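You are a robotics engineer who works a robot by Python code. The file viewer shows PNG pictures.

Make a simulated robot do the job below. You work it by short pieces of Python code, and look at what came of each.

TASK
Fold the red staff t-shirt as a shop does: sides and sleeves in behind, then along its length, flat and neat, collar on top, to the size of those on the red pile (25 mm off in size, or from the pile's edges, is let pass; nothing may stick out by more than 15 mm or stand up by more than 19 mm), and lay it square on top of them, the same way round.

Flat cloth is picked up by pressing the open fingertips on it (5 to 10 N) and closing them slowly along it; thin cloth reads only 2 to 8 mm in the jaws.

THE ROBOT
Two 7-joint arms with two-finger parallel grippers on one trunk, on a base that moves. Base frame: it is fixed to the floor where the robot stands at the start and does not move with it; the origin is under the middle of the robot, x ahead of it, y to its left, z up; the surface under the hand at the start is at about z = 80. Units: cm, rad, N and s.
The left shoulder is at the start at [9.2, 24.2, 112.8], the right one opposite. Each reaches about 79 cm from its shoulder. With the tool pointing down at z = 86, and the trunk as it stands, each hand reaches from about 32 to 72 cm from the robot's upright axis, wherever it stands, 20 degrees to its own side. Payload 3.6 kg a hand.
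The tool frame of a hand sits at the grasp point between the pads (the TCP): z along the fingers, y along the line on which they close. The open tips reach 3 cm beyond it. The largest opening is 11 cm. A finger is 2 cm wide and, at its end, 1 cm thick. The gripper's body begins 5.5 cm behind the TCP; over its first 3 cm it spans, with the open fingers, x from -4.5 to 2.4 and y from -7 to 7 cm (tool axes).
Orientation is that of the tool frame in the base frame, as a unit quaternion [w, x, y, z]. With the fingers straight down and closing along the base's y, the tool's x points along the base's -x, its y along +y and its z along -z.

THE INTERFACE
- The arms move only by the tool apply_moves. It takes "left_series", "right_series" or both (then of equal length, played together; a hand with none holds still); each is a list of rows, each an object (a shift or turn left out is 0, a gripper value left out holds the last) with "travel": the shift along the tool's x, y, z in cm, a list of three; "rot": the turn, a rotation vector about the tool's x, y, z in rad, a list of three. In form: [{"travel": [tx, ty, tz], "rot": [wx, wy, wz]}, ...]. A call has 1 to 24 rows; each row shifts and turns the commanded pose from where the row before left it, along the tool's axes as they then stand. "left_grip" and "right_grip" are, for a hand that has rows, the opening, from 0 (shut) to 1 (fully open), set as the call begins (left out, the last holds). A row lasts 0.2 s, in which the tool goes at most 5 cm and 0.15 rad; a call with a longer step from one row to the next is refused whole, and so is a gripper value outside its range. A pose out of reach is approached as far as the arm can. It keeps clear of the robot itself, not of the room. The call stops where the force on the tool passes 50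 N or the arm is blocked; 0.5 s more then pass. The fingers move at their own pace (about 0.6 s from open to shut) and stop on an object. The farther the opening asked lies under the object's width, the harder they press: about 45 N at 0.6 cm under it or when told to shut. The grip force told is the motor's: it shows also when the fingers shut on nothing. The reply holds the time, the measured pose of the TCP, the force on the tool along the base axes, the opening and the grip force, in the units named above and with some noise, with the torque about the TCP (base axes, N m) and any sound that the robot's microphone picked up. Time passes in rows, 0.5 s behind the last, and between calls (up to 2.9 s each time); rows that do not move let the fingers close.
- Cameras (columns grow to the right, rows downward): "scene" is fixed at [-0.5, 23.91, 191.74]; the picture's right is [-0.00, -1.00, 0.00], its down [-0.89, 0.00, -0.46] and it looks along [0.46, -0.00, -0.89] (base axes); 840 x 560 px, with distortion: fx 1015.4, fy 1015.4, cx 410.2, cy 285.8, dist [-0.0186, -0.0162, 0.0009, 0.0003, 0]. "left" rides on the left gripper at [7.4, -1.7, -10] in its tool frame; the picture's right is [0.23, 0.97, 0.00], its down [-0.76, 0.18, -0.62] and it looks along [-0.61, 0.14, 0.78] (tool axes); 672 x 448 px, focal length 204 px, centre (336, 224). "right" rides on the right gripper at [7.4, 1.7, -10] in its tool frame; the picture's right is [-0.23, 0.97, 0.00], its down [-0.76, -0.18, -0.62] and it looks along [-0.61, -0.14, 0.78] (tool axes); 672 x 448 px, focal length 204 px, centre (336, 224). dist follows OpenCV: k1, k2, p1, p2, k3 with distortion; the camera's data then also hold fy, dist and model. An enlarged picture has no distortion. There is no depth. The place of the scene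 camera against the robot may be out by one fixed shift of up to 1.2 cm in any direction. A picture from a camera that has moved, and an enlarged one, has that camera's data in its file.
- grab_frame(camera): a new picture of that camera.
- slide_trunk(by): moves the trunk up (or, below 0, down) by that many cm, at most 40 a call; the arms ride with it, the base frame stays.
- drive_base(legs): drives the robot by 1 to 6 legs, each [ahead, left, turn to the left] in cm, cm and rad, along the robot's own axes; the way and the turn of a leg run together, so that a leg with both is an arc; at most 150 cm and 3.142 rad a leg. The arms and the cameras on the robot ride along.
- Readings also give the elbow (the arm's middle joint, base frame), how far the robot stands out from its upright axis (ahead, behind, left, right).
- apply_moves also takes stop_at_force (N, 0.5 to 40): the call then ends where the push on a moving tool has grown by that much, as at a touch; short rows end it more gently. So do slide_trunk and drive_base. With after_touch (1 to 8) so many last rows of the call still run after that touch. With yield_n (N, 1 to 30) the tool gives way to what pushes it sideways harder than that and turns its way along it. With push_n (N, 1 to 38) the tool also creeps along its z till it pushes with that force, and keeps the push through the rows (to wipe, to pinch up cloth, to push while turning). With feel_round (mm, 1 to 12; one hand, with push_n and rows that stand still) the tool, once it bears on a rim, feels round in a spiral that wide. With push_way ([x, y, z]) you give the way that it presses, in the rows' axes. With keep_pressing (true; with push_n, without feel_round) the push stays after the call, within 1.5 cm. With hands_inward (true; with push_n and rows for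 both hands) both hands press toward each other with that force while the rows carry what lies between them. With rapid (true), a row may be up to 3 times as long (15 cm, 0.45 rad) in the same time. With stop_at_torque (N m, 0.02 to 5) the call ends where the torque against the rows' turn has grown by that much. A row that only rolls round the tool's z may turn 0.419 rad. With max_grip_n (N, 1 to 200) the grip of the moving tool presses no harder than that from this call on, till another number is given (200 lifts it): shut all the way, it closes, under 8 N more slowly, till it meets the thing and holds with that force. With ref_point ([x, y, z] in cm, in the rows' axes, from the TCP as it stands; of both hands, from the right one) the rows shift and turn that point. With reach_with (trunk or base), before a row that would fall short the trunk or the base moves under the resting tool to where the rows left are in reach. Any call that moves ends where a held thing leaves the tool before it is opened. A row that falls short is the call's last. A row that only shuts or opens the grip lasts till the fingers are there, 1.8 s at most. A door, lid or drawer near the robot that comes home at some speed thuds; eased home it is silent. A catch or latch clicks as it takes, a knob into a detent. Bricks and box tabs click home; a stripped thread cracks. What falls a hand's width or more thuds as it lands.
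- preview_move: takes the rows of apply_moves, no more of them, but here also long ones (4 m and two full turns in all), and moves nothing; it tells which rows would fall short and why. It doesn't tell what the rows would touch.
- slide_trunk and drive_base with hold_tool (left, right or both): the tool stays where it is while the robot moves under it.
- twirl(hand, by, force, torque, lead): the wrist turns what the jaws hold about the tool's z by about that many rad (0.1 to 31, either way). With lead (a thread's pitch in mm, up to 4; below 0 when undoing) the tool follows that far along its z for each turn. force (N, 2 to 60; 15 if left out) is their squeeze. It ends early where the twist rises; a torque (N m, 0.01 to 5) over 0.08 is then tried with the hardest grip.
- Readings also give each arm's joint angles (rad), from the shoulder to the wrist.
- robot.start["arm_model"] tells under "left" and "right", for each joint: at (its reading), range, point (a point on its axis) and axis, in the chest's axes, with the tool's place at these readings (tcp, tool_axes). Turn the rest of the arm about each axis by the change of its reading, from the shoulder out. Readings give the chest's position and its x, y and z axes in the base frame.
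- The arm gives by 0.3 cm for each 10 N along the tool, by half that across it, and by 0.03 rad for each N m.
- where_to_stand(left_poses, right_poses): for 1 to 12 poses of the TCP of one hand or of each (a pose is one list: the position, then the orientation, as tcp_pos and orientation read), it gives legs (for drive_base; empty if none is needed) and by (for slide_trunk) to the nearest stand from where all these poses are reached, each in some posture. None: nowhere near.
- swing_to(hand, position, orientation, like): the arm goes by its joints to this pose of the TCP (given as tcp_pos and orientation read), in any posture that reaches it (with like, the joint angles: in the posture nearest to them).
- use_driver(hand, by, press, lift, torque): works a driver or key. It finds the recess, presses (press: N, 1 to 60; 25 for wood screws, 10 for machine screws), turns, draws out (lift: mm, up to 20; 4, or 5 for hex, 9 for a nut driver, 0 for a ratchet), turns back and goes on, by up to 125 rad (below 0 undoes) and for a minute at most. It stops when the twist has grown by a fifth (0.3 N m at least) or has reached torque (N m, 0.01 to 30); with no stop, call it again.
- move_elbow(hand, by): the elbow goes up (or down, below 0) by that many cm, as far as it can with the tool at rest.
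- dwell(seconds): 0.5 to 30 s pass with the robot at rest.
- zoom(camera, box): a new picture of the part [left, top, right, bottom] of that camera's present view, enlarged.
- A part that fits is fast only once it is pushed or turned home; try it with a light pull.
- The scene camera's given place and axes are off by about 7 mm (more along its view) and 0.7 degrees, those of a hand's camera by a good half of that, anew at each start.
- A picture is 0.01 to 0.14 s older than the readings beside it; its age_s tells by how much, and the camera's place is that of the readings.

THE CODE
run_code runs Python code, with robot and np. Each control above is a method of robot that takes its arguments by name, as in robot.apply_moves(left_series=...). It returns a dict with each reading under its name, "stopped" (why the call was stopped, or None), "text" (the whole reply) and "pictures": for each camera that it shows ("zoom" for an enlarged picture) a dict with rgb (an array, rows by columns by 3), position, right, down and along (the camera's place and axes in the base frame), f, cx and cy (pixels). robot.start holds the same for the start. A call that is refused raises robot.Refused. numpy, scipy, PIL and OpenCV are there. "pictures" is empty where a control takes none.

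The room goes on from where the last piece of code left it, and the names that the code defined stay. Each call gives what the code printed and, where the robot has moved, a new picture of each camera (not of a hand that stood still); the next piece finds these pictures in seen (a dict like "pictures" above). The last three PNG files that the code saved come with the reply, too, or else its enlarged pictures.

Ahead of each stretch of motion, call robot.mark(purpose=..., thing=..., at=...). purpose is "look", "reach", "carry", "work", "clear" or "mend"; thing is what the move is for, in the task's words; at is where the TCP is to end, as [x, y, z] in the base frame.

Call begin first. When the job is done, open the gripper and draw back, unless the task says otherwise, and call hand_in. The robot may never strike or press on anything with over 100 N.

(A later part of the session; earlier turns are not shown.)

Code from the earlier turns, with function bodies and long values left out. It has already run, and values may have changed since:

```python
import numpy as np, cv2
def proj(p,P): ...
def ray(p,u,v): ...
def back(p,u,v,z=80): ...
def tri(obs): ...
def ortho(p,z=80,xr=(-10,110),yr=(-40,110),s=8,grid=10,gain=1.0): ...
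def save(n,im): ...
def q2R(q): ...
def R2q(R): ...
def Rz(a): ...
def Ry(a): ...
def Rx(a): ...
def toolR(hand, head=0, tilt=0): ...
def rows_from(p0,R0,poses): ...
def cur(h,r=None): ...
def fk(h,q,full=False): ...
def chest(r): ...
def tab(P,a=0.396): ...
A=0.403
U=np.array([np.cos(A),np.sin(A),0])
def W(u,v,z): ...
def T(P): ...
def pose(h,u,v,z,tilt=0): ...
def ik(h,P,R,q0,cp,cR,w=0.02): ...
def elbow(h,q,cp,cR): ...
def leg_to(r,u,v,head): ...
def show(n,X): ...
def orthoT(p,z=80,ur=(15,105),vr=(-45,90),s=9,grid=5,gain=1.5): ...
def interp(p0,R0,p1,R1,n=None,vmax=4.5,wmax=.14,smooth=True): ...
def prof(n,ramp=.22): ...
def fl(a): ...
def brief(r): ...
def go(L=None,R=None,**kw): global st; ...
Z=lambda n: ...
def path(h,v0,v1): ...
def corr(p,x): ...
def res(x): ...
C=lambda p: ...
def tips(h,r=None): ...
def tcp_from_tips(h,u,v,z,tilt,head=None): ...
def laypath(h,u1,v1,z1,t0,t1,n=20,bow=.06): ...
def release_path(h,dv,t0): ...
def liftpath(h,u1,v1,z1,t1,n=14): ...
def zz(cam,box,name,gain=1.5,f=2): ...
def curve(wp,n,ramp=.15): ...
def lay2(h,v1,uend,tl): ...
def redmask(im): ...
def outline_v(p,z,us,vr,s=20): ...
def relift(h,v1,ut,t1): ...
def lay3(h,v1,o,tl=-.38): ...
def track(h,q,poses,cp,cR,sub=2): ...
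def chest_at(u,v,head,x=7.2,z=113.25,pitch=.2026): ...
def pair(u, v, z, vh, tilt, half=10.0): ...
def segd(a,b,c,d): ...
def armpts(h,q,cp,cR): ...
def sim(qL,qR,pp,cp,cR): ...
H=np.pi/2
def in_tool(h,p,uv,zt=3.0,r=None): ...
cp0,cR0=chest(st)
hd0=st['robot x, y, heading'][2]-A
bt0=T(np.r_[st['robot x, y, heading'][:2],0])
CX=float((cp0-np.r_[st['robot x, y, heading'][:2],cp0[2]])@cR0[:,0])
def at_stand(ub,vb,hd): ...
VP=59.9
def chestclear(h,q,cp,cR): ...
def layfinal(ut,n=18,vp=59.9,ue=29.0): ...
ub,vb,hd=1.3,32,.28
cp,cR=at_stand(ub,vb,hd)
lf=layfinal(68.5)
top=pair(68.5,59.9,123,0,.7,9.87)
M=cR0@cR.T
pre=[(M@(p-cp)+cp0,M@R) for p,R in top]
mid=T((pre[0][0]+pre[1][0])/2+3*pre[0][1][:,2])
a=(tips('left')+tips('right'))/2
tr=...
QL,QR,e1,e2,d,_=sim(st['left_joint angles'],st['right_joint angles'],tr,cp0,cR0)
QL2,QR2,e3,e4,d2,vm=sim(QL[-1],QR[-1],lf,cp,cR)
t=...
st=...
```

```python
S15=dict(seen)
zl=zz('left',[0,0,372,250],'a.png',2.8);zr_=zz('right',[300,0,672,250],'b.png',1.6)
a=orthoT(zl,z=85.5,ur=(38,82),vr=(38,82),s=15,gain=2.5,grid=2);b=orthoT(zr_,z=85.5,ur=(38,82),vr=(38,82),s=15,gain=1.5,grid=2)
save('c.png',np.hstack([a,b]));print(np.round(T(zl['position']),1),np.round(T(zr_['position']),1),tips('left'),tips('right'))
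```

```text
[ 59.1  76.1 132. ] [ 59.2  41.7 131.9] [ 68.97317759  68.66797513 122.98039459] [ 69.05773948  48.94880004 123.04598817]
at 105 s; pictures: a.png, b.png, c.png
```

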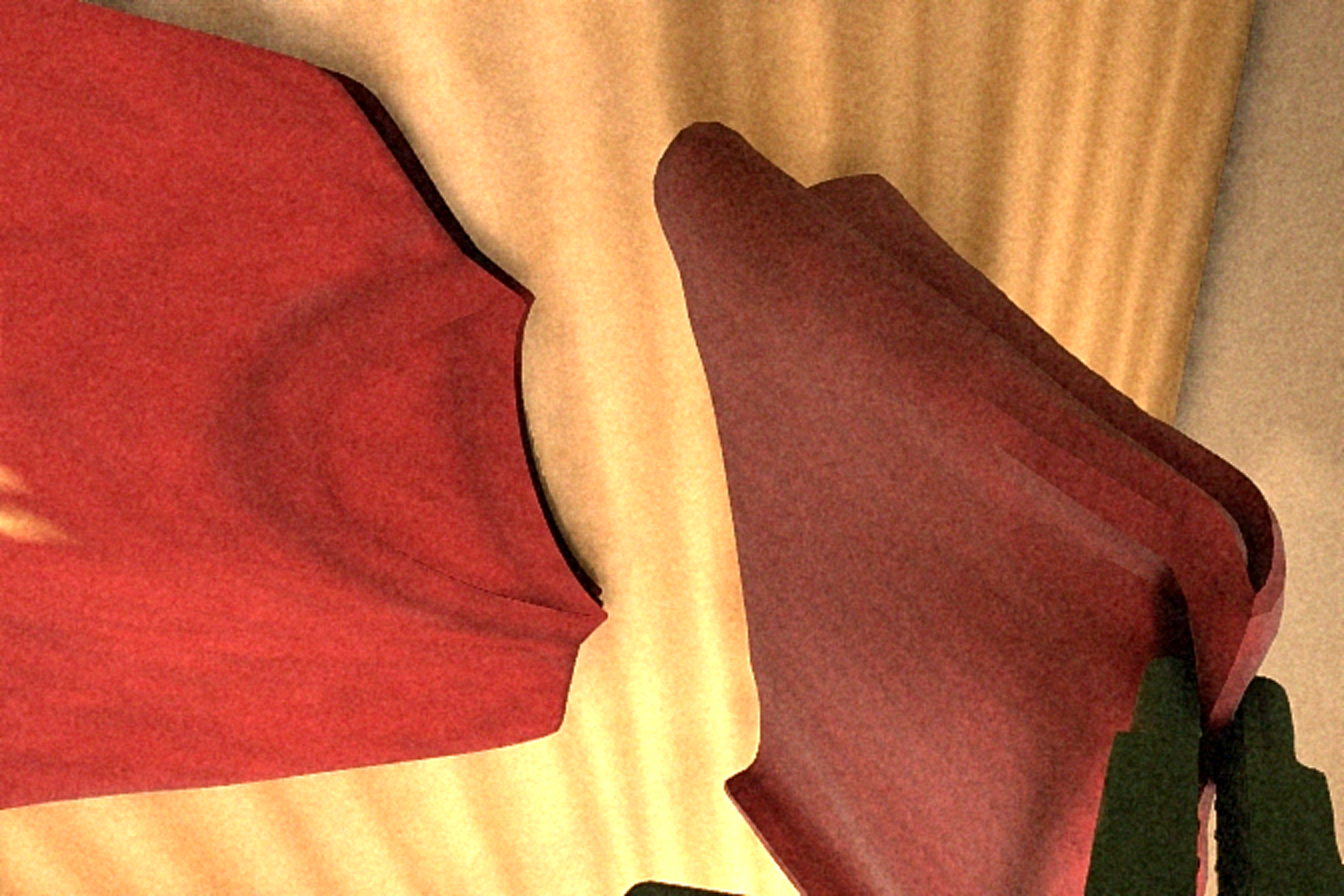

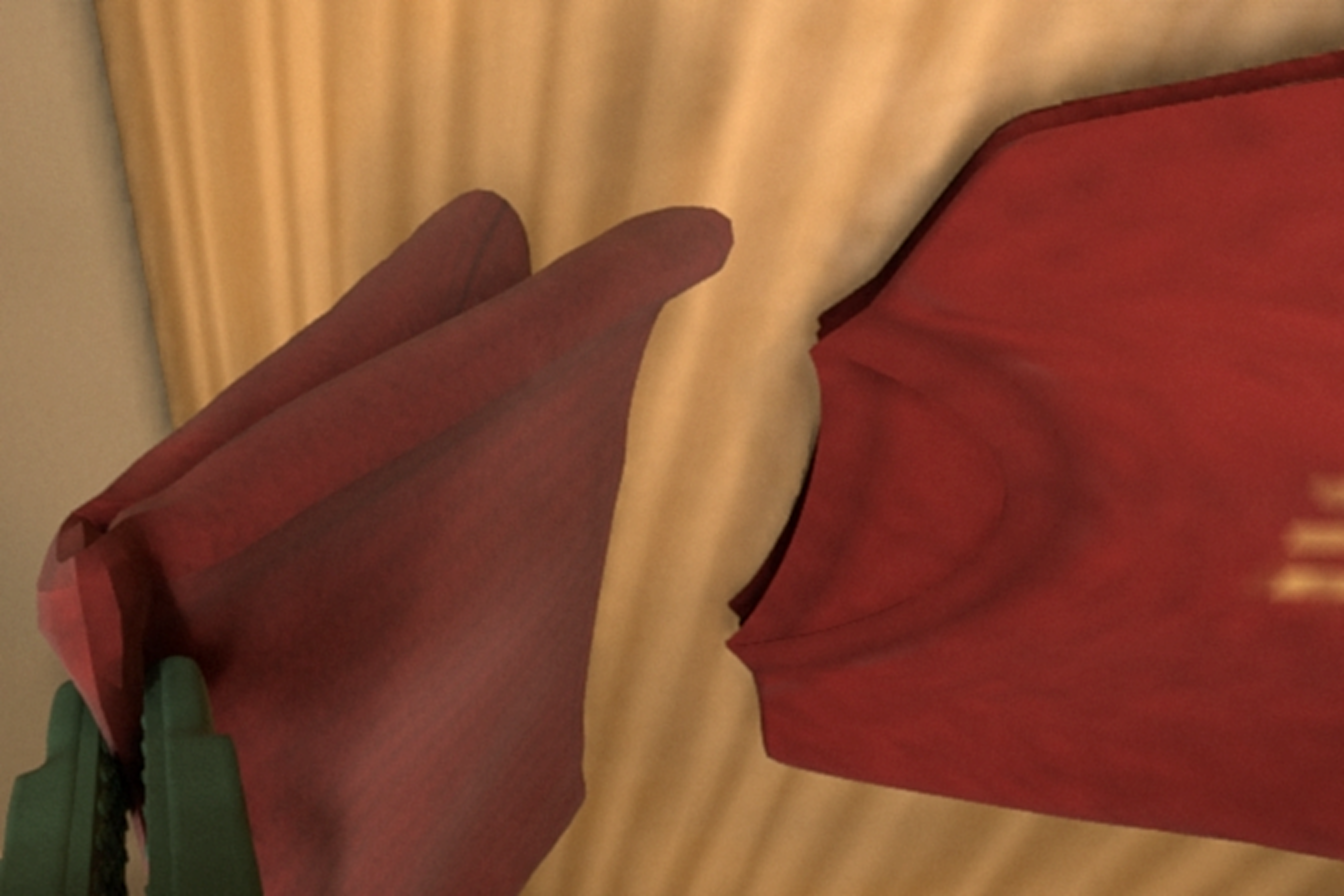

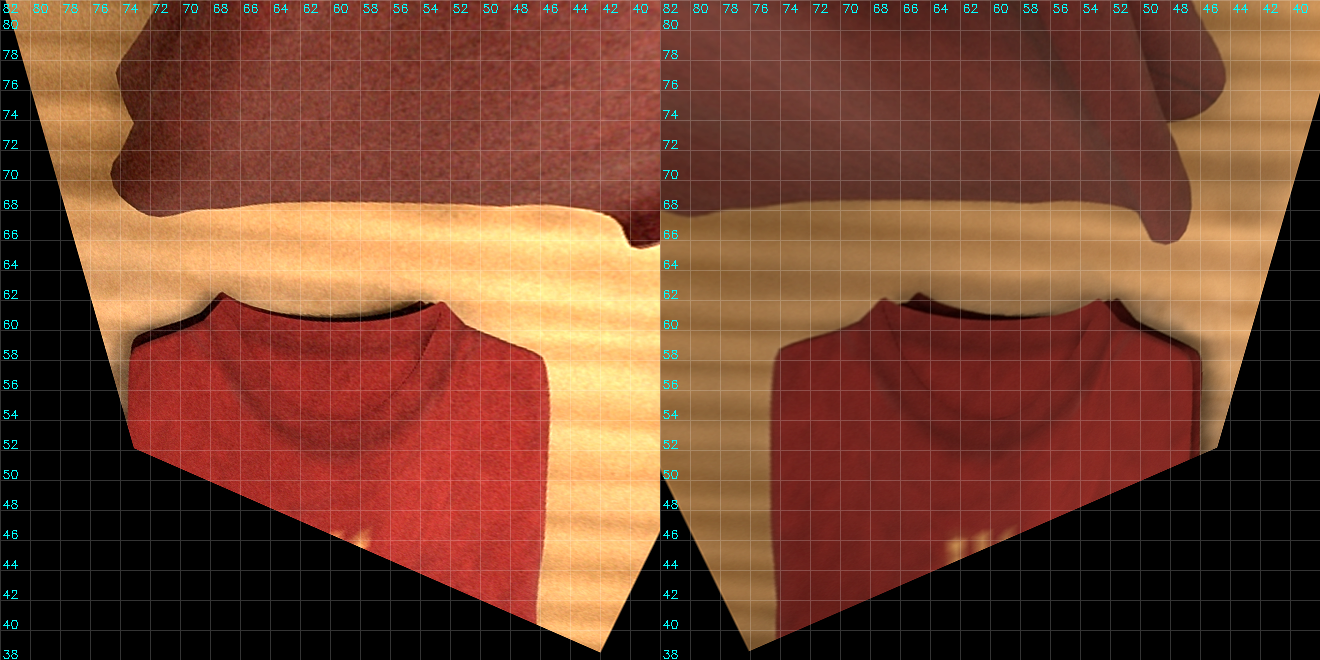

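```python
X,e=tri([(zl,726/2,787/2),(zr_,733/2,235/2)]);show('hem right corner',X);print(e)
X,e=tri([(zl,660/2,165/2),(zr_,583/2,797/2)]);show('hem left corner',X);print(e)
a=(tips('left')+tips('right'))/2
wp=[(a[0],a[1],a[2],0,.7),(68,59.0,118.5,0,.7),(66,59.2,114.5,0,.7),(58,59.4,110.5,0,.66),(47,59.7,101.3,0,.6),(42,59.8,97,0,.58)]
lf1=[pair(*w,9.87) for w in curve(wp,20)]
cp,cR=chest(st)
QL2,QR2,e3,e4,d2,vm=sim(st['left_joint angles'],st['right_joint angles'],lf1,cp,cR);print(np.round([e3,e4,d2,vm],1))
t=robot.preview_move(left_series=rows_from(*cur('left',st),[p[0] for p in lf1]),right_series=rows_from(*cur('right',st),[p[1] for p in lf1]))['text'];print(t)
if t.startswith('every') and vm<90:
    robot.mark(purpose='carry',thing='red staff t-shirt (onto the red pile)',at=fl(pair(29,60,88.2,0,.55)[0][0]))
    go([p[0] for p in lf1],[p[1] for p in lf1]);print(np.round(T(st['left_elbow']),1))
```

```text
hem right corner [64.34 46.76 94.93]
[array([ 0.7, -0. ]), array([ 1.2, -0.2])]
hem left corner [66.26 73.28 93.82]
[array([-2.7, -0.6]), array([-1.6, -0.2])]
[ 0.   0.  19.7 85.8]
every row is in reach
left uvz [40.28 69.71 99.49] zaxis [ 0.549 -0.    -0.836] xaxis [ 0.  1. -0.] F [ 0.4 -0.1 -0.7] w 0.62 g 35.0 q [ 1.35  1.13 -1.66  2.08  1.1  -1.08 -0.35]
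right uvz [40.27 50.11 99.5 ] zaxis [ 0.546  0.001 -0.838] xaxis [ 0.004 -1.     0.001] F [ 0.1  0.7 -0.3] w 0.62 g 34.7 q [ 1.4  -0.1  -1.74  1.61  1.52 -2.1   1.17]
t 112.6 stopped None chest [  4.6  32.  128.2] base [-10.7, 29.09, 0.679]
["left joints allow a turn about the tool's z of: [2.967, -3.491]", "right joints allow a turn about the tool's z of: [1.745, -4.189]"]
[  7.1  85.9 123.2]
at 113 s; pictures: scene, right, left
```

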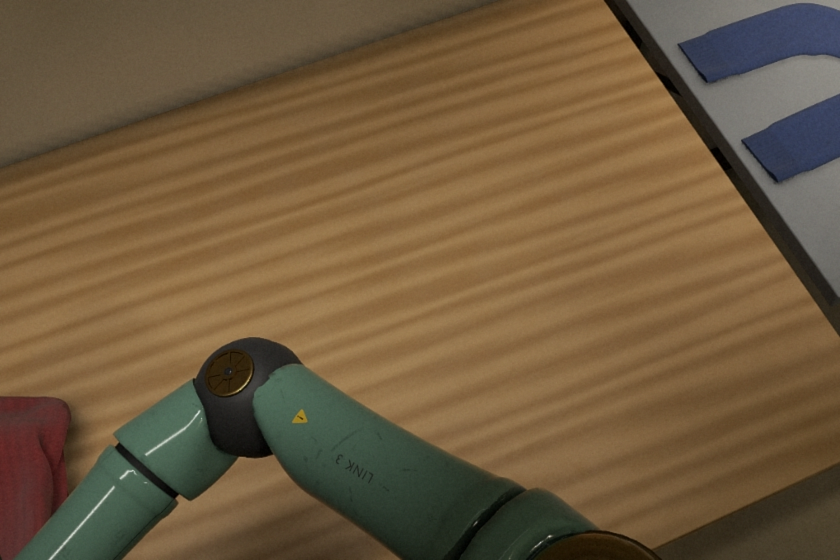

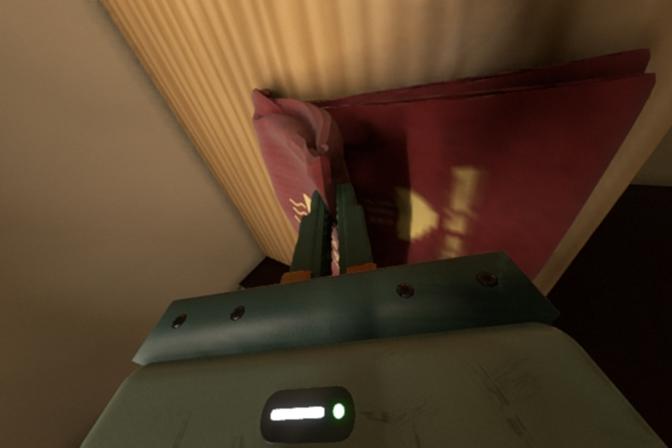

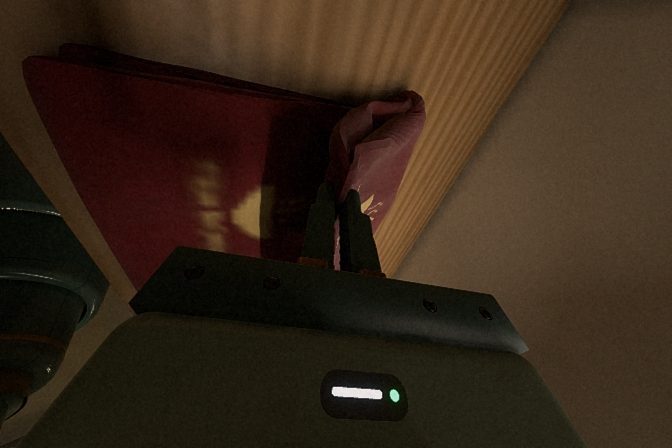

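```python
S16=dict(seen)
zl=zz('left',[300,70,460,200],'a.png',3.0);zr_=zz('right',[215,70,375,200],'b.png',1.7);zs_=zz('scene',[0,380,180,560],'c.png',2.0,1.3)
print(np.round(T(zl['position']),1),np.round(T(zr_['position']),1))
```

```text
[ 33.3  77.1 107.1] [ 33.4  42.7 107. ]
at 114 s; pictures: a.png, b.png, c.png
```

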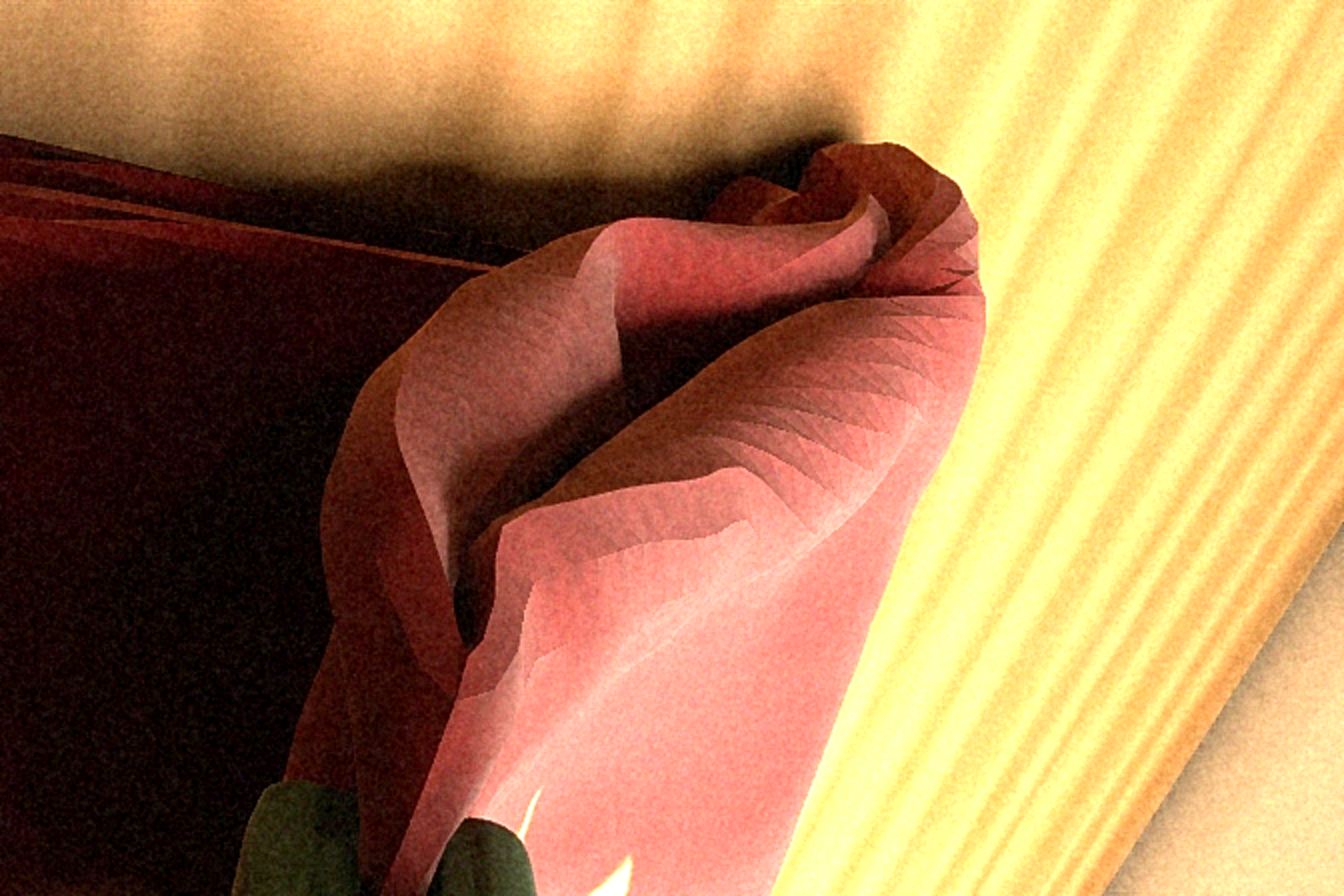

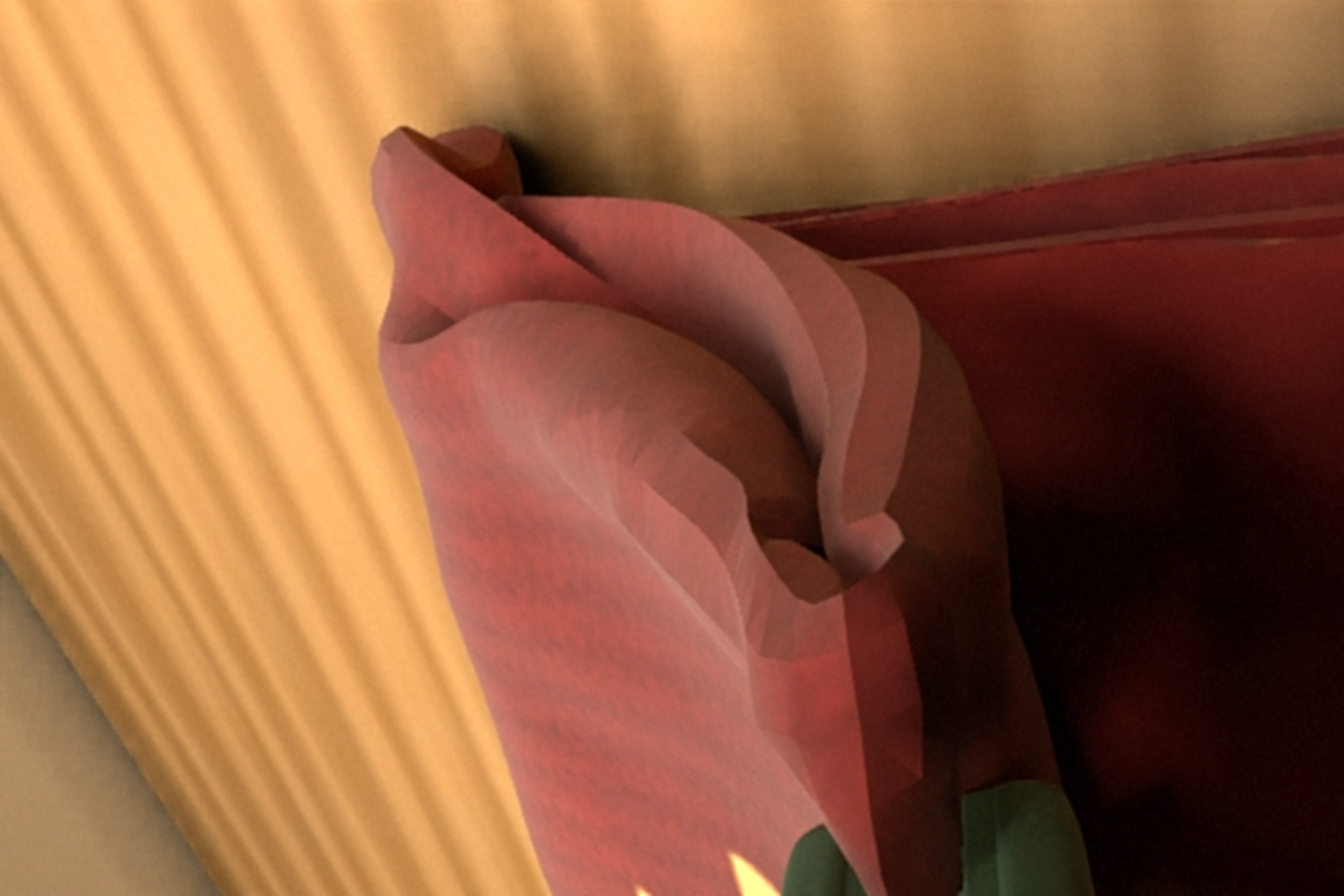

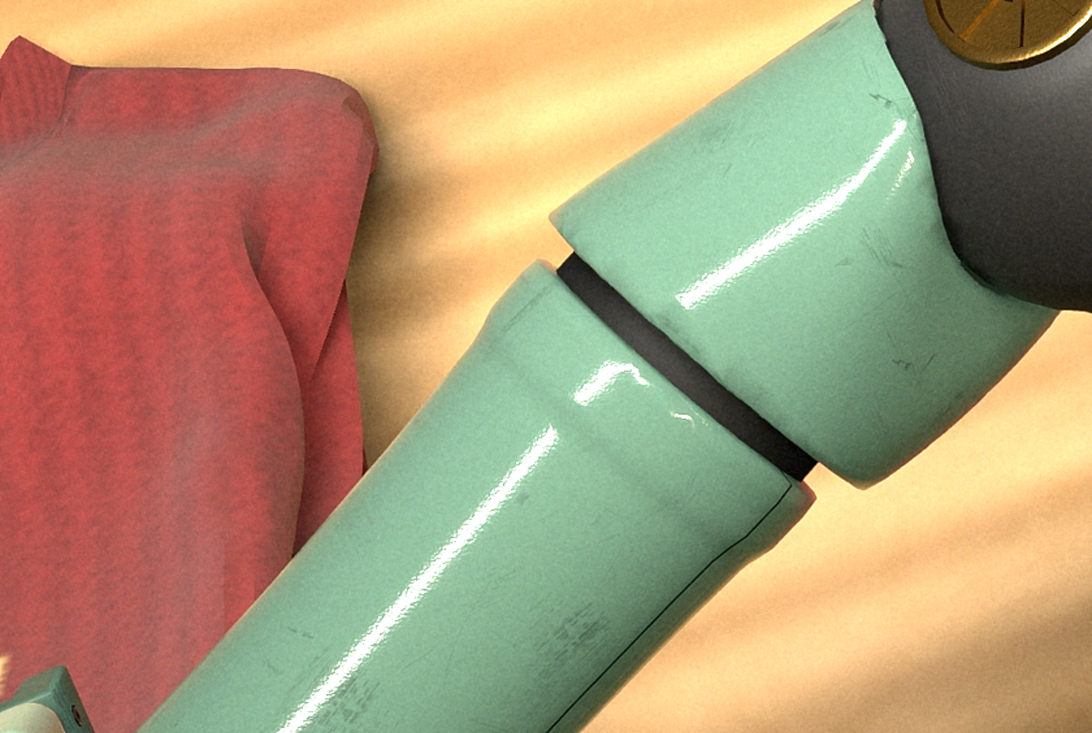

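```python
def at_u(p,uv,u):
    o,d=ray(p,*uv); return T(o+d*(u-o@U)/(d@U))
X,e=tri([(zr_,402/2,127/2),(C(zs_),345/1.3,100/1.3)]);show('right shoulder corner',X);print(e)
for z in [85,87,89]:
    print(z,'L extreme',np.round(T(back(zl,860/2,143/2,z)),1),'L hem side',np.round(T(back(zl,640/2,217/2,z)),1),'R extreme',np.round(T(back(zr_,402/2,127/2,z)),1),'R hem side',np.round(T(back(zr_,650/2,200/2,z)),1),'collar tip',np.round(T(back(C(zs_),20/1.3,37/1.3,z)),1))
a=orthoT(S16['left'],z=86,ur=(22,70),vr=(38,82),s=14,gain=2.8,grid=2);b=orthoT(S16['right'],z=86,ur=(22,70),vr=(38,82),s=14,gain=1.6,grid=2)
save('c.png',np.hstack([a,b]))
import shutil,importlib.util,os
print(shutil.which('gcc'), shutil.which('cc'), shutil.which('g++'), importlib.util.find_spec('numba'), os.cpu_count())
```

```text
right shoulder corner [64.1  43.05 82.73]
[array([-0.1, -0.8]), array([-0.9,  0.1])]
85 L extreme [59.8 76.2 85. ] L hem side [54.6 74.3 85. ] R extreme [61.2 43.  85. ] R hem side [55.2 45.1 85. ] collar tip [68.4 50.5 85. ]
87 L extreme [57.4 76.3 87. ] L hem side [52.7 74.5 87. ] R extreme [58.7 43.  87. ] R hem side [53.2 44.9 87. ] collar tip [67.3 50.  87. ]
89 L extreme [55.  76.3 89. ] L hem side [50.8 74.8 89. ] R extreme [56.2 43.  89. ] R hem side [51.2 44.7 89. ] collar tip [66.2 49.5 89. ]
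None None None None 2
at 114 s; pictures: c.png
```

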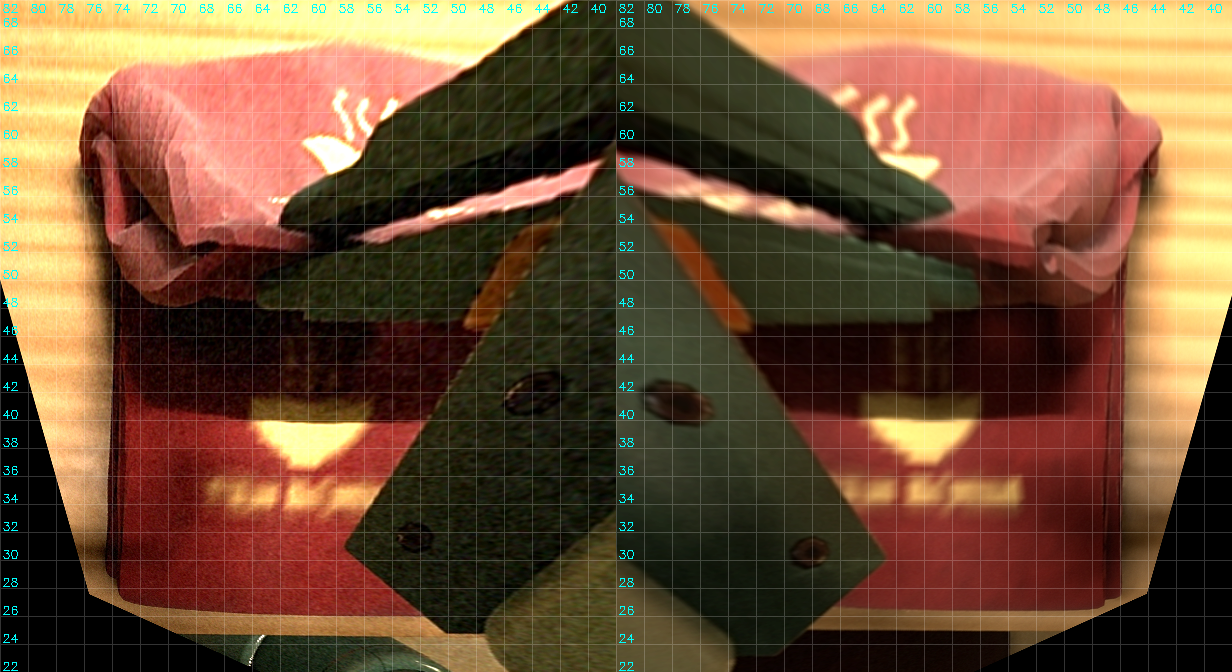

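```python
poly=np.array([(13.5,4),(24.5,4),(24.5,12.6),(29.5,10.6),(37.7,24.1),(35.7,25.8),(20.5,35.3),(13.5,37.5)],np.float32)
m=cv2.moments(poly);print('flap centre of mass',m['m10']/m['m00']-13.5,m['m01']/m['m00']-4,m['m00'])
cp0,cR0=chest(st); hd0=st['robot x, y, heading'][2]-A
a=(tips('left')+tips('right'))/2
up=[pair(*w,9.87) for w in curve([(a[0],a[1],a[2],0,.58),(52,59,110,0,.58),(57,57,122,0,.55)],12,.2)]
QL,QR,e1,e2,d,_=sim(st['left_joint angles'],st['right_joint angles'],up,cp0,cR0);print(e1,e2)
UP=47
lay=[pair(*w,9.87) for w in curve([(UP,-33,116,-H,.45),(UP,-30,111.5,-H,.45),(UP,-23,107.5,-H,.47),(UP,-10,95,-H,.5),(UP,3,82.8,-H,.55)],16)]
for ub,vb,hd in [(2,0,-.3),(2,6,-.5),(0,10,-.7),(3,14,-.8),(4,0,-.15),(0,2,-.5),(2,18,-1.0),(-2,8,-.6)]:
    cp,cR=at_stand(ub,vb,hd); M=cR@cR0.T
    s=[(M@(p-cp0)+cp,M@R) for p,R in up[-1]]; mid=T((s[0][0]+s[1][0])/2+3*s[0][1][:,2])
    tr=[pair(*w,9.87) for w in curve([(mid[0],mid[1],mid[2],hd-hd0,.55),(UP,-33,116,-H,.45)],10)]
    QL1,QR1,e1,e2,d1,_=sim(QL[-1],QR[-1],tr,cp,cR)
    QL2,QR2,e3,e4,d2,_=sim(QL1[-1],QR1[-1],lay,cp,cR)
    print((ub,vb,hd),np.round(mid,1),np.round([e1,e2,d1,e3,e4,d2,chestclear('right',QR2[-1],cp,cR)],1),np.round(QL2[-1],2),np.round(QR2[-1],2),np.round(QL2[:,3].min(),2))
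```

```text
flap centre of mass 8.918946644571022 16.370201218304025 524.789990386962
0.011063998936899114 0.006557639557946215
(2, 0, -0.3) [ 62.5  -8.6 121.9] [ 1.9  0.  15.3  1.6  5.4 14.5 25.7] [ 1.15  0.75 -1.65  1.33  1.99 -0.79 -2.3 ] [ 0.86 -0.39 -1.6   0.99  1.51 -2.42  2.11] 0.25
(2, 6, -0.5) [ 59.6 -14.5 121.9] [ 1.7  0.  15.8  1.5  6.5 15.4 23.9] [ 0.92  0.9  -1.36  1.49  1.71 -0.81 -2.03] [ 0.75 -0.38 -1.52  1.04  1.35 -2.52  1.96] 0.23
(0, 10, -0.7) [ 52.4 -21.5 121.9] [ 1.3  0.  16.   1.1  7.5 15.5 22.6] [ 0.88  1.08 -1.4   1.54  1.7  -0.66 -1.97] [ 0.72 -0.4  -1.53  1.06  1.1  -2.32  1.62] 0.19
(3, 14, -0.8) [ 52.  -22.6 121.9] [ 0.6  0.  16.2 12.8  5.2 13.7 20.8] [ 0.99  0.46 -1.28  0.12  2.69 -1.55 -2.72] [ 0.65 -0.39 -1.52  1.12  1.01 -2.36  1.53] 0.12
(4, 0, -0.15) [ 65.1   0.5 121.9] [ 4.2  0.  16.7  3.9  1.4 15.7 25.8] [ 1.1   0.56 -1.55  1.24  1.92 -0.92 -2.27] [ 0.8  -0.39 -1.5   0.97  1.54 -2.56  2.25] 0.5
(0, 2, -0.5) [ 57.6 -18.5 121.9] [ 0.4  0.  14.1  0.1 10.4 14.6 25.1] [ 0.89  0.96 -1.32  1.44  1.85 -0.83 -2.2 ] [ 0.86 -0.4  -1.64  1.01  1.46 -2.4   1.98] 0.19
(2, 18, -1.0) [ 42.7 -27.6 121.9] [ 0.   0.  17.7  0.   7.5 18.1 19.7] [ 0.91  1.31 -1.6   1.74  1.3  -0.39 -1.48] [ 0.61 -0.39 -1.5   1.15  0.79 -2.17  1.21] 0.49
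(-2, 8, -0.6) [ 53.3 -18.1 121.9] [ 3.   0.  15.7  2.7  8.9 15.  25.4] [ 0.9   0.94 -1.31  1.38  1.82 -0.81 -2.12] [ 0.82 -0.39 -1.55  1.    1.25 -2.31  1.71] 0.27
at 114 s; pictures: none, as the robot has not moved
```

```python
def laytab(UP,t0=.7,t1=.4,v0=-32):
    return [pair(*w,9.87) for w in curve([(UP,v0,116,-H,t0),(UP,v0+2.5,111.5,-H,t0),(UP,v0+9,107,-H,t0*.8+t1*.2),(UP,v0+22,94.5,-H,(t0+t1)/2),(UP,v0+35,82.9,-H,t1)],16)]
best=[]
for UP in [47,50]:
  lay=laytab(UP)
  for ub in [3,7]:
    for vb in [0,5,10]:
      for hd in [0,-.2,-.4,-.6]:
        cp,cR=at_stand(ub,vb,hd); M=cR@cR0.T
        s=[(M@(p-cp0)+cp,M@R) for p,R in up[-1]]; mid=T((s[0][0]+s[1][0])/2+3*s[0][1][:,2])
        tr=[pair(*w,9.87) for w in curve([(mid[0],mid[1],mid[2],hd-hd0,.55),(UP,-32,116,-H,.7)],8)]
        QL1,QR1,e1,e2,d1,_=sim(QL[-1],QR[-1],tr,cp,cR)
        if max(e1,e2)>1: continue
        QL2,QR2,e3,e4,d2,_=sim(QL1[-1],QR1[-1],lay[::2]+lay[-1:],cp,cR)
        best.append((max(e1,e2,e3,e4),UP,ub,vb,hd,round(min(d1,d2),1),round(chestclear('right',QR2[-1],cp,cR),1),round(min(QL1[:,3].min(),QL2[:,3].min()),2),round(QR2[:,1].min(),2)))
for b in sorted(best)[:14]: print(np.round(b,2))
```

```text
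[ 1.00e-02  5.00e+01  7.00e+00  0.00e+00 -2.00e-01  1.58e+01  2.74e+01
  5.40e-01 -4.00e-01]
[ 1.00e-02  4.70e+01  7.00e+00  0.00e+00 -2.00e-01  1.70e+01  2.64e+01
  8.30e-01 -4.00e-01]
[ 1.00e-02  4.70e+01  3.00e+00  0.00e+00 -2.00e-01  1.45e+01  2.72e+01
  3.50e-01 -3.90e-01]
[ 2.00e-02  4.70e+01  7.00e+00  1.00e+01 -6.00e-01  1.94e+01  2.38e+01
  1.00e+00 -4.00e-01]
[ 2.00e-02  4.70e+01  7.00e+00  5.00e+00 -4.00e-01  1.87e+01  2.49e+01
  9.30e-01 -3.90e-01]
[ 2.00e-02  5.00e+01  7.00e+00  5.00e+00 -4.00e-01  1.77e+01  2.47e+01
  7.20e-01 -4.00e-01]
[ 2.00e-02  4.70e+01  7.00e+00  1.00e+01 -4.00e-01  1.66e+01  2.64e+01
  3.20e-01 -2.90e-01]
[ 1.13 50.    7.   10.   -0.6  18.8  24.    0.84 -0.4 ]
[ 1.25 47.    3.    5.   -0.4  17.2  25.7   0.63 -0.38]
[ 2.25 47.    3.   10.   -0.6  18.4  24.    0.77 -0.39]
[ 2.73 50.    3.    5.   -0.4  14.2  27.5   0.22 -0.38]
[ 3.19 47.    7.    5.   -0.6  19.5  19.4   1.29 -0.4 ]
[ 3.73 47.    7.    0.   -0.4  18.6  20.9   1.22 -0.4 ]
[ 5.36 50.    7.    0.   -0.4  18.2  23.3   1.07 -0.38]
at 114 s; pictures: none, as the robot has not moved
```

```python
UP=47
robot.mark(purpose='mend',thing='red staff t-shirt (side folds flared; back to the table)',at=fl(W(UP,3,86)))
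t=robot.preview_move(left_series=rows_from(*cur('left',st),[p[0] for p in up]),right_series=rows_from(*cur('right',st),[p[1] for p in up]))['text'];print(t)
assert t.startswith('every')
go([p[0] for p in up],[p[1] for p in up])
lg=leg_to(st,7,7,A-.4);print(lg)
st=robot.drive_base(legs=[lg]);brief(st)
def vhead(r=None):
    d=tips('left',r)-tips('right',r); return float(np.arctan2(-d[0],d[1]))
a=(tips('left')+tips('right'))/2
tr=[pair(*w,9.87) for w in curve([(a[0],a[1],a[2],vhead(),.55),(UP,-32,117,-H,.7)],16,.25)]
lay=laytab(UP)
cp,cR=chest(st)
QL1,QR1,e1,e2,d1,_=sim(st['left_joint angles'],st['right_joint angles'],tr,cp,cR);QL2,QR2,e3,e4,d2,_=sim(QL1[-1],QR1[-1],lay,cp,cR);print(np.round([e1,e2,d1,e3,e4,d2],2))
t=robot.preview_move(left_series=rows_from(*cur('left',st),[p[0] for p in tr]),right_series=rows_from(*cur('right',st),[p[1] for p in tr]))['text'];print(t)
if t.startswith('every'): go([p[0] for p in tr],[p[1] for p in tr])
```

```text
every row is in reach
left uvz [ 55.43  66.95 124.55] zaxis [ 0.525 -0.002 -0.851] xaxis [ 0.002  1.    -0.001] F [ 0.3 -0.7 -1.2] w 0.62 g 34.8 q [ 1.89  0.66 -1.53  1.46  1.91 -1.55 -0.56]
right uvz [ 55.31  47.02 124.6 ] zaxis [ 0.526 -0.002 -0.85 ] xaxis [-0.005 -1.    -0.001] F [ 0.4  1.8 -0.6] w 0.62 g 34.8 q [ 1.82  0.04 -1.38  1.31  1.9  -2.21  0.66]
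t 117.1 stopped None chest [  4.6  32.  128.2] base [-10.7, 29.08, 0.679]
["left joints allow a turn about the tool's z of: [2.443, -4.014]", "right joints allow a turn about the tool's z of: [2.967, -3.84]"]
[7.044890032205121, -24.01844130990144, -0.676]
left uvz [ 71.61   2.65 124.53] zaxis [ 0.407 -0.328 -0.853] xaxis [ 0.622  0.783 -0.004] F [-0.3 -0.6 -0.9] w 0.62 g 35.4 q [ 1.89  0.66 -1.53  1.46  1.92 -1.55 -0.56]
right uvz [ 59.07 -12.92 124.6 ] zaxis [ 0.41  -0.331 -0.85 ] xaxis [-0.625 -0.781  0.002] F [ 1.1  1.1 -0.8] w 0.62 g 34.4 q [ 1.82  0.05 -1.38  1.31  1.9  -2.21  0.66]
t 120.0 stopped None chest [ 10.1   7.  128.2] base [3.42, 10.23, 0.006]
[1.000e-02 1.000e-02 1.796e+01 1.000e-02 1.000e-02 1.814e+01]
every row is in reach
left uvz [ 56.72 -30.16 119.26] zaxis [ 0.003 -0.642 -0.767] xaxis [1.    0.001 0.003] F [-0.2  0.4 -1.7] w 0.62 g 34.7 q [ 1.65 -0.22 -1.26  0.65  1.92 -1.3  -1.57]
right uvz [ 37.1  -30.1  119.29] zaxis [-0.003 -0.641 -0.768] xaxis [-1.     0.003  0.002] F [ 1.1  0.1 -0.7] w 0.62 g 34.4 q [ 2.24  0.56 -2.05  2.09  2.39 -2.28  1.79]
t 124.2 stopped None chest [ 10.    6.9 128.2] base [3.42, 10.23, 0.006]
["left joints allow a turn about the tool's z of: [1.396, -4.712]", "right joints allow a turn about the tool's z of: [1.571, -5.236]"]
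at 124 s; pictures: scene, right, left
```

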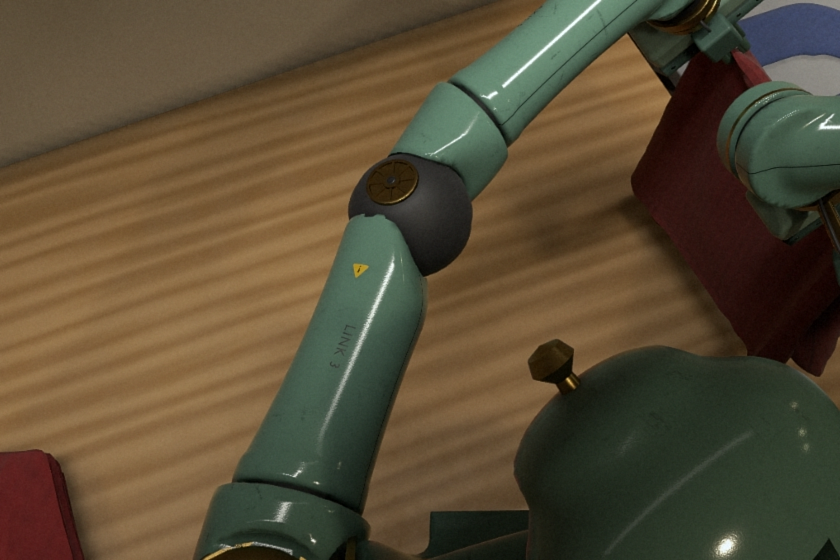

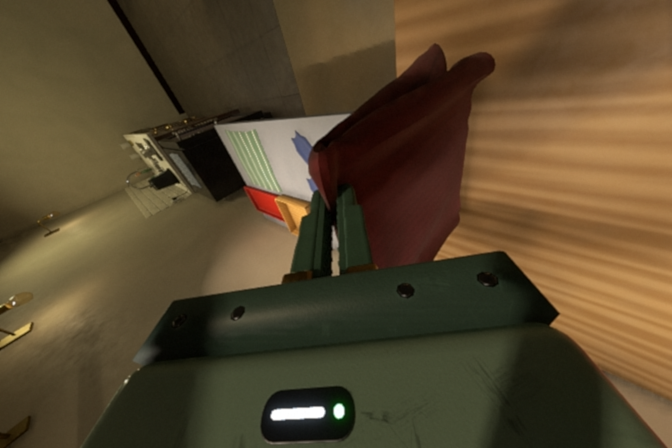

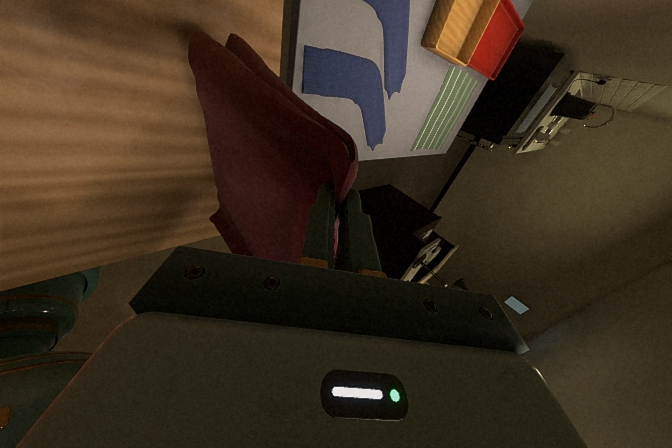

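```python
a=(tips('left')+tips('right'))/2
lay=[pair(*w,9.85) for w in curve([(a[0],a[1],a[2],-H,.7),(UP,-31.3,112,-H,.7),(UP,-29.3,109,-H,.69),(UP,-22.5,106,-H,.64),(UP,-9.5,94,-H,.55),(UP,3,82.7,-H,.42)],23)]
t=robot.preview_move(left_series=rows_from(*cur('left',st),[p[0] for p in lay]),right_series=rows_from(*cur('right',st),[p[1] for p in lay]))['text'];print(t)
if t.startswith('every'): go([p[0] for p in lay],[p[1] for p in lay])
```

```text
every row is in reach
left uvz [56.9   4.2  85.46] zaxis [ 0.    -0.413 -0.911] xaxis [ 1.     0.003 -0.001] F [-0.  -0.3 -0.1] w 0.62 g 34.3 q [ 1.07  0.72 -1.57  1.56  1.51 -0.93 -1.65]
right uvz [37.18  4.26 85.3 ] zaxis [-0.    -0.417 -0.909] xaxis [-1.     0.003 -0.001] F [ 0.7 -0.4  0.1] w 0.62 g 33.7 q [ 1.12 -0.32 -1.96  1.29  1.75 -2.08  2.11]
t 130.2 stopped None chest [ 10.    7.  128.2] base [3.42, 10.23, 0.006]
["left joints allow a turn about the tool's z of: [1.222, -4.538]", "right joints allow a turn about the tool's z of: [0.873, -5.061]"]
at 130 s; pictures: scene, right, left
```

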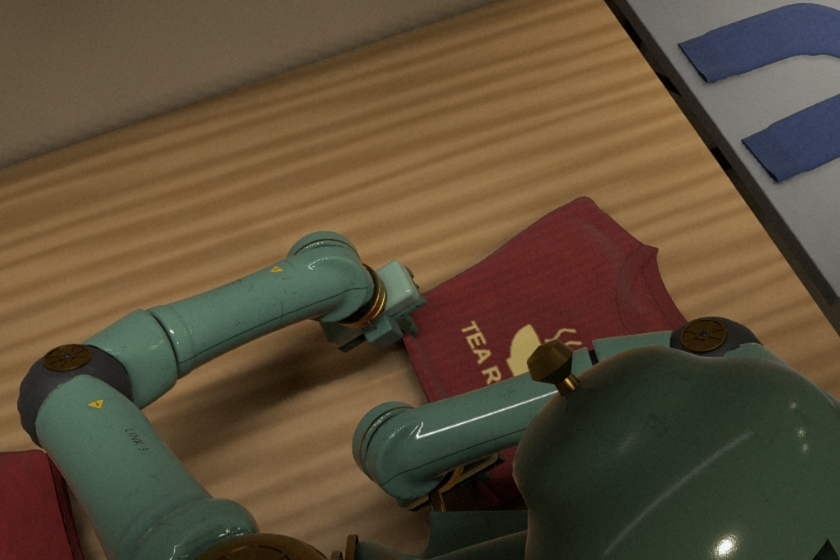

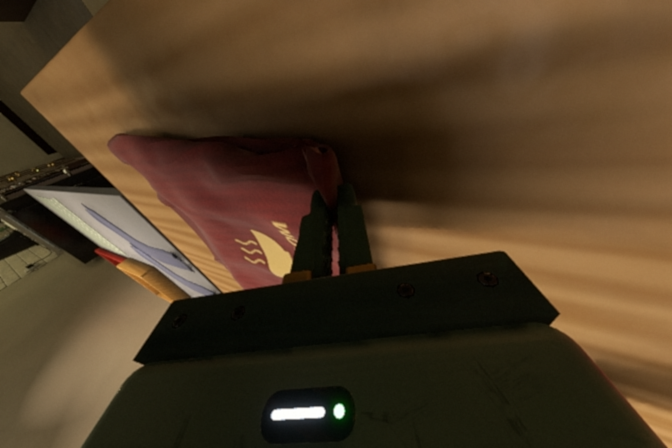

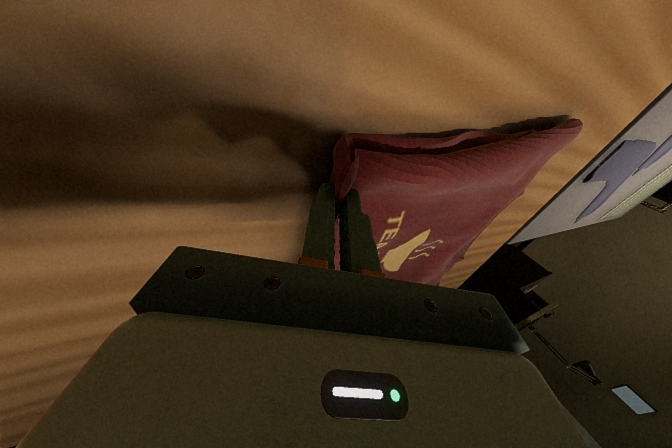

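```python
def release_pair(vh,t0,half):
    a=(tips('left')+tips('right'))/2; d=np.array([np.cos(vh),np.sin(vh)])
    wp=[(0,0,t0),(-.1,.1,t0),(-.4,.4,t0),(-1.2,1.5,t0*.95),(-2.0,3.4,t0*.85),(-2,5.8,t0*.6)]
    return [pair(a[0]+x*d[0],a[1]+x*d[1],a[2]+z,vh,t,half) for x,z,t in wp]
rp=release_pair(-H,.42,9.85)
e=pair(UP,-14,95,-H,0,11)
pl=[p[0] for p in rp]+interp(*rp[-1][0],*e[0],n=6);pr=[p[1] for p in rp]+interp(*rp[-1][1],*e[1],n=6)
t=robot.preview_move(left_series=rows_from(*cur('left',st),pl),right_series=rows_from(*cur('right',st),pr))['text'];print(t)
if t.startswith('every'):
    robot.mark(purpose='mend',thing='red staff t-shirt (let go, reach for the shoulders)',at=fl(pl[-1][0]))
    go(pl,pr,left_grip=4.2/11,right_grip=4.2/11)
```

```text
every row is in reach
left uvz [ 57.94 -14.08  97.87] zaxis [-0.005  0.005 -1.   ] xaxis [ 1.    -0.009 -0.005] F [-0.1  0.3  0. ] w 4.21 g 0.1 q [ 1.46 -0.07 -1.65  0.8   1.99 -1.68 -1.36]
right uvz [ 36.01 -14.12  97.97] zaxis [ 0.002  0.01  -1.   ] xaxis [-1.    -0.006 -0.002] F [-0.  -0.1 -0.2] w 4.21 g 0.1 q [ 1.27  0.56 -1.54  2.09  1.82 -1.9   1.73]
t 134.2 stopped None chest [ 10.    7.  128.2] base [3.41, 10.24, 0.008]
["left joints allow a turn about the tool's z of: [1.571, -4.712]", "right joints allow a turn about the tool's z of: [1.222, -5.061]"]
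at 134 s; pictures: scene, right, left
```

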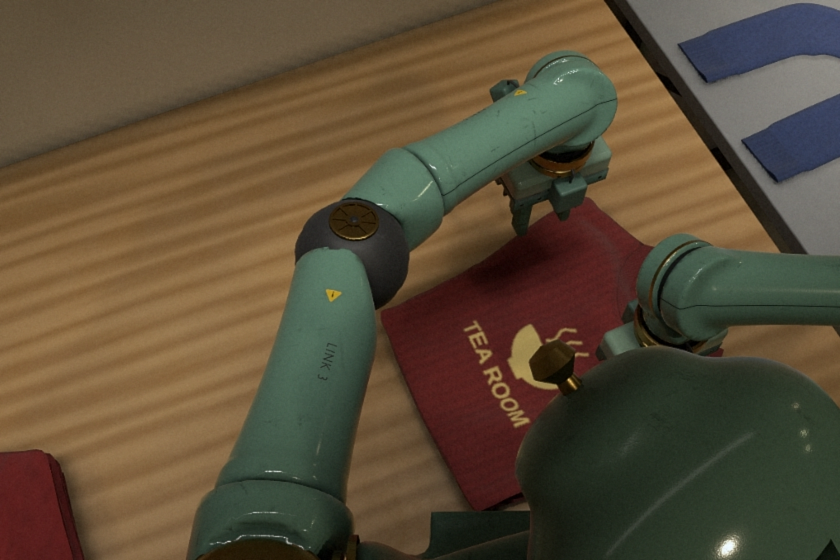

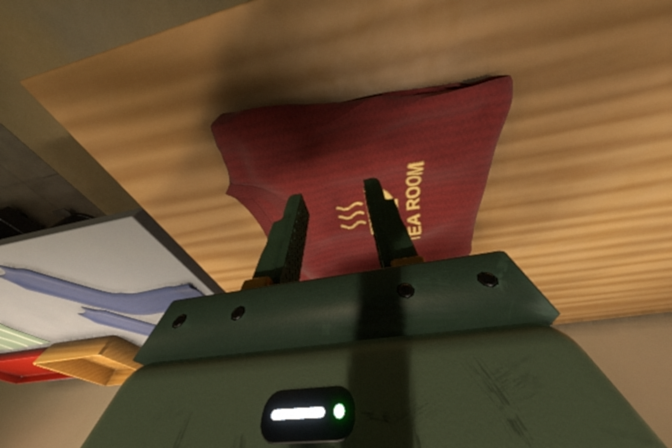

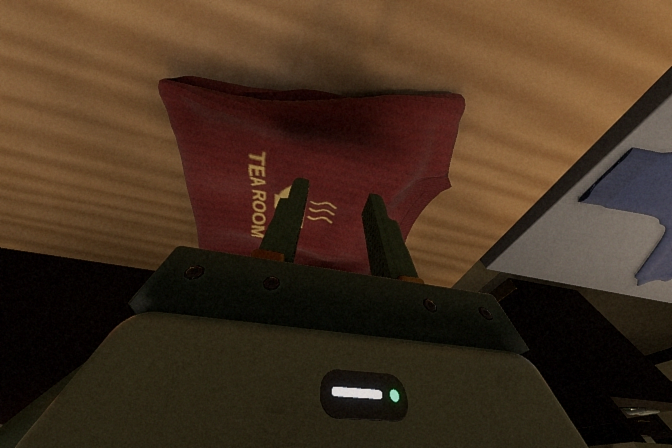

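```python
S17=dict(seen)
zl=zz('left',[150,60,480,280],'a.png',2.6);zr_=zz('right',[200,60,530,280],'b.png',1.5)
ims=[orthoT(p,z=82,ur=(26,70),vr=(-36,10),s=10,gain=g,grid=2) for p,g in [(zl,2.4),(zr_,1.4),(C(S17['scene']),1.7)]]
save('c.png',np.hstack(ims))
```

```text
at 134 s; pictures: a.png, b.png, c.png
```

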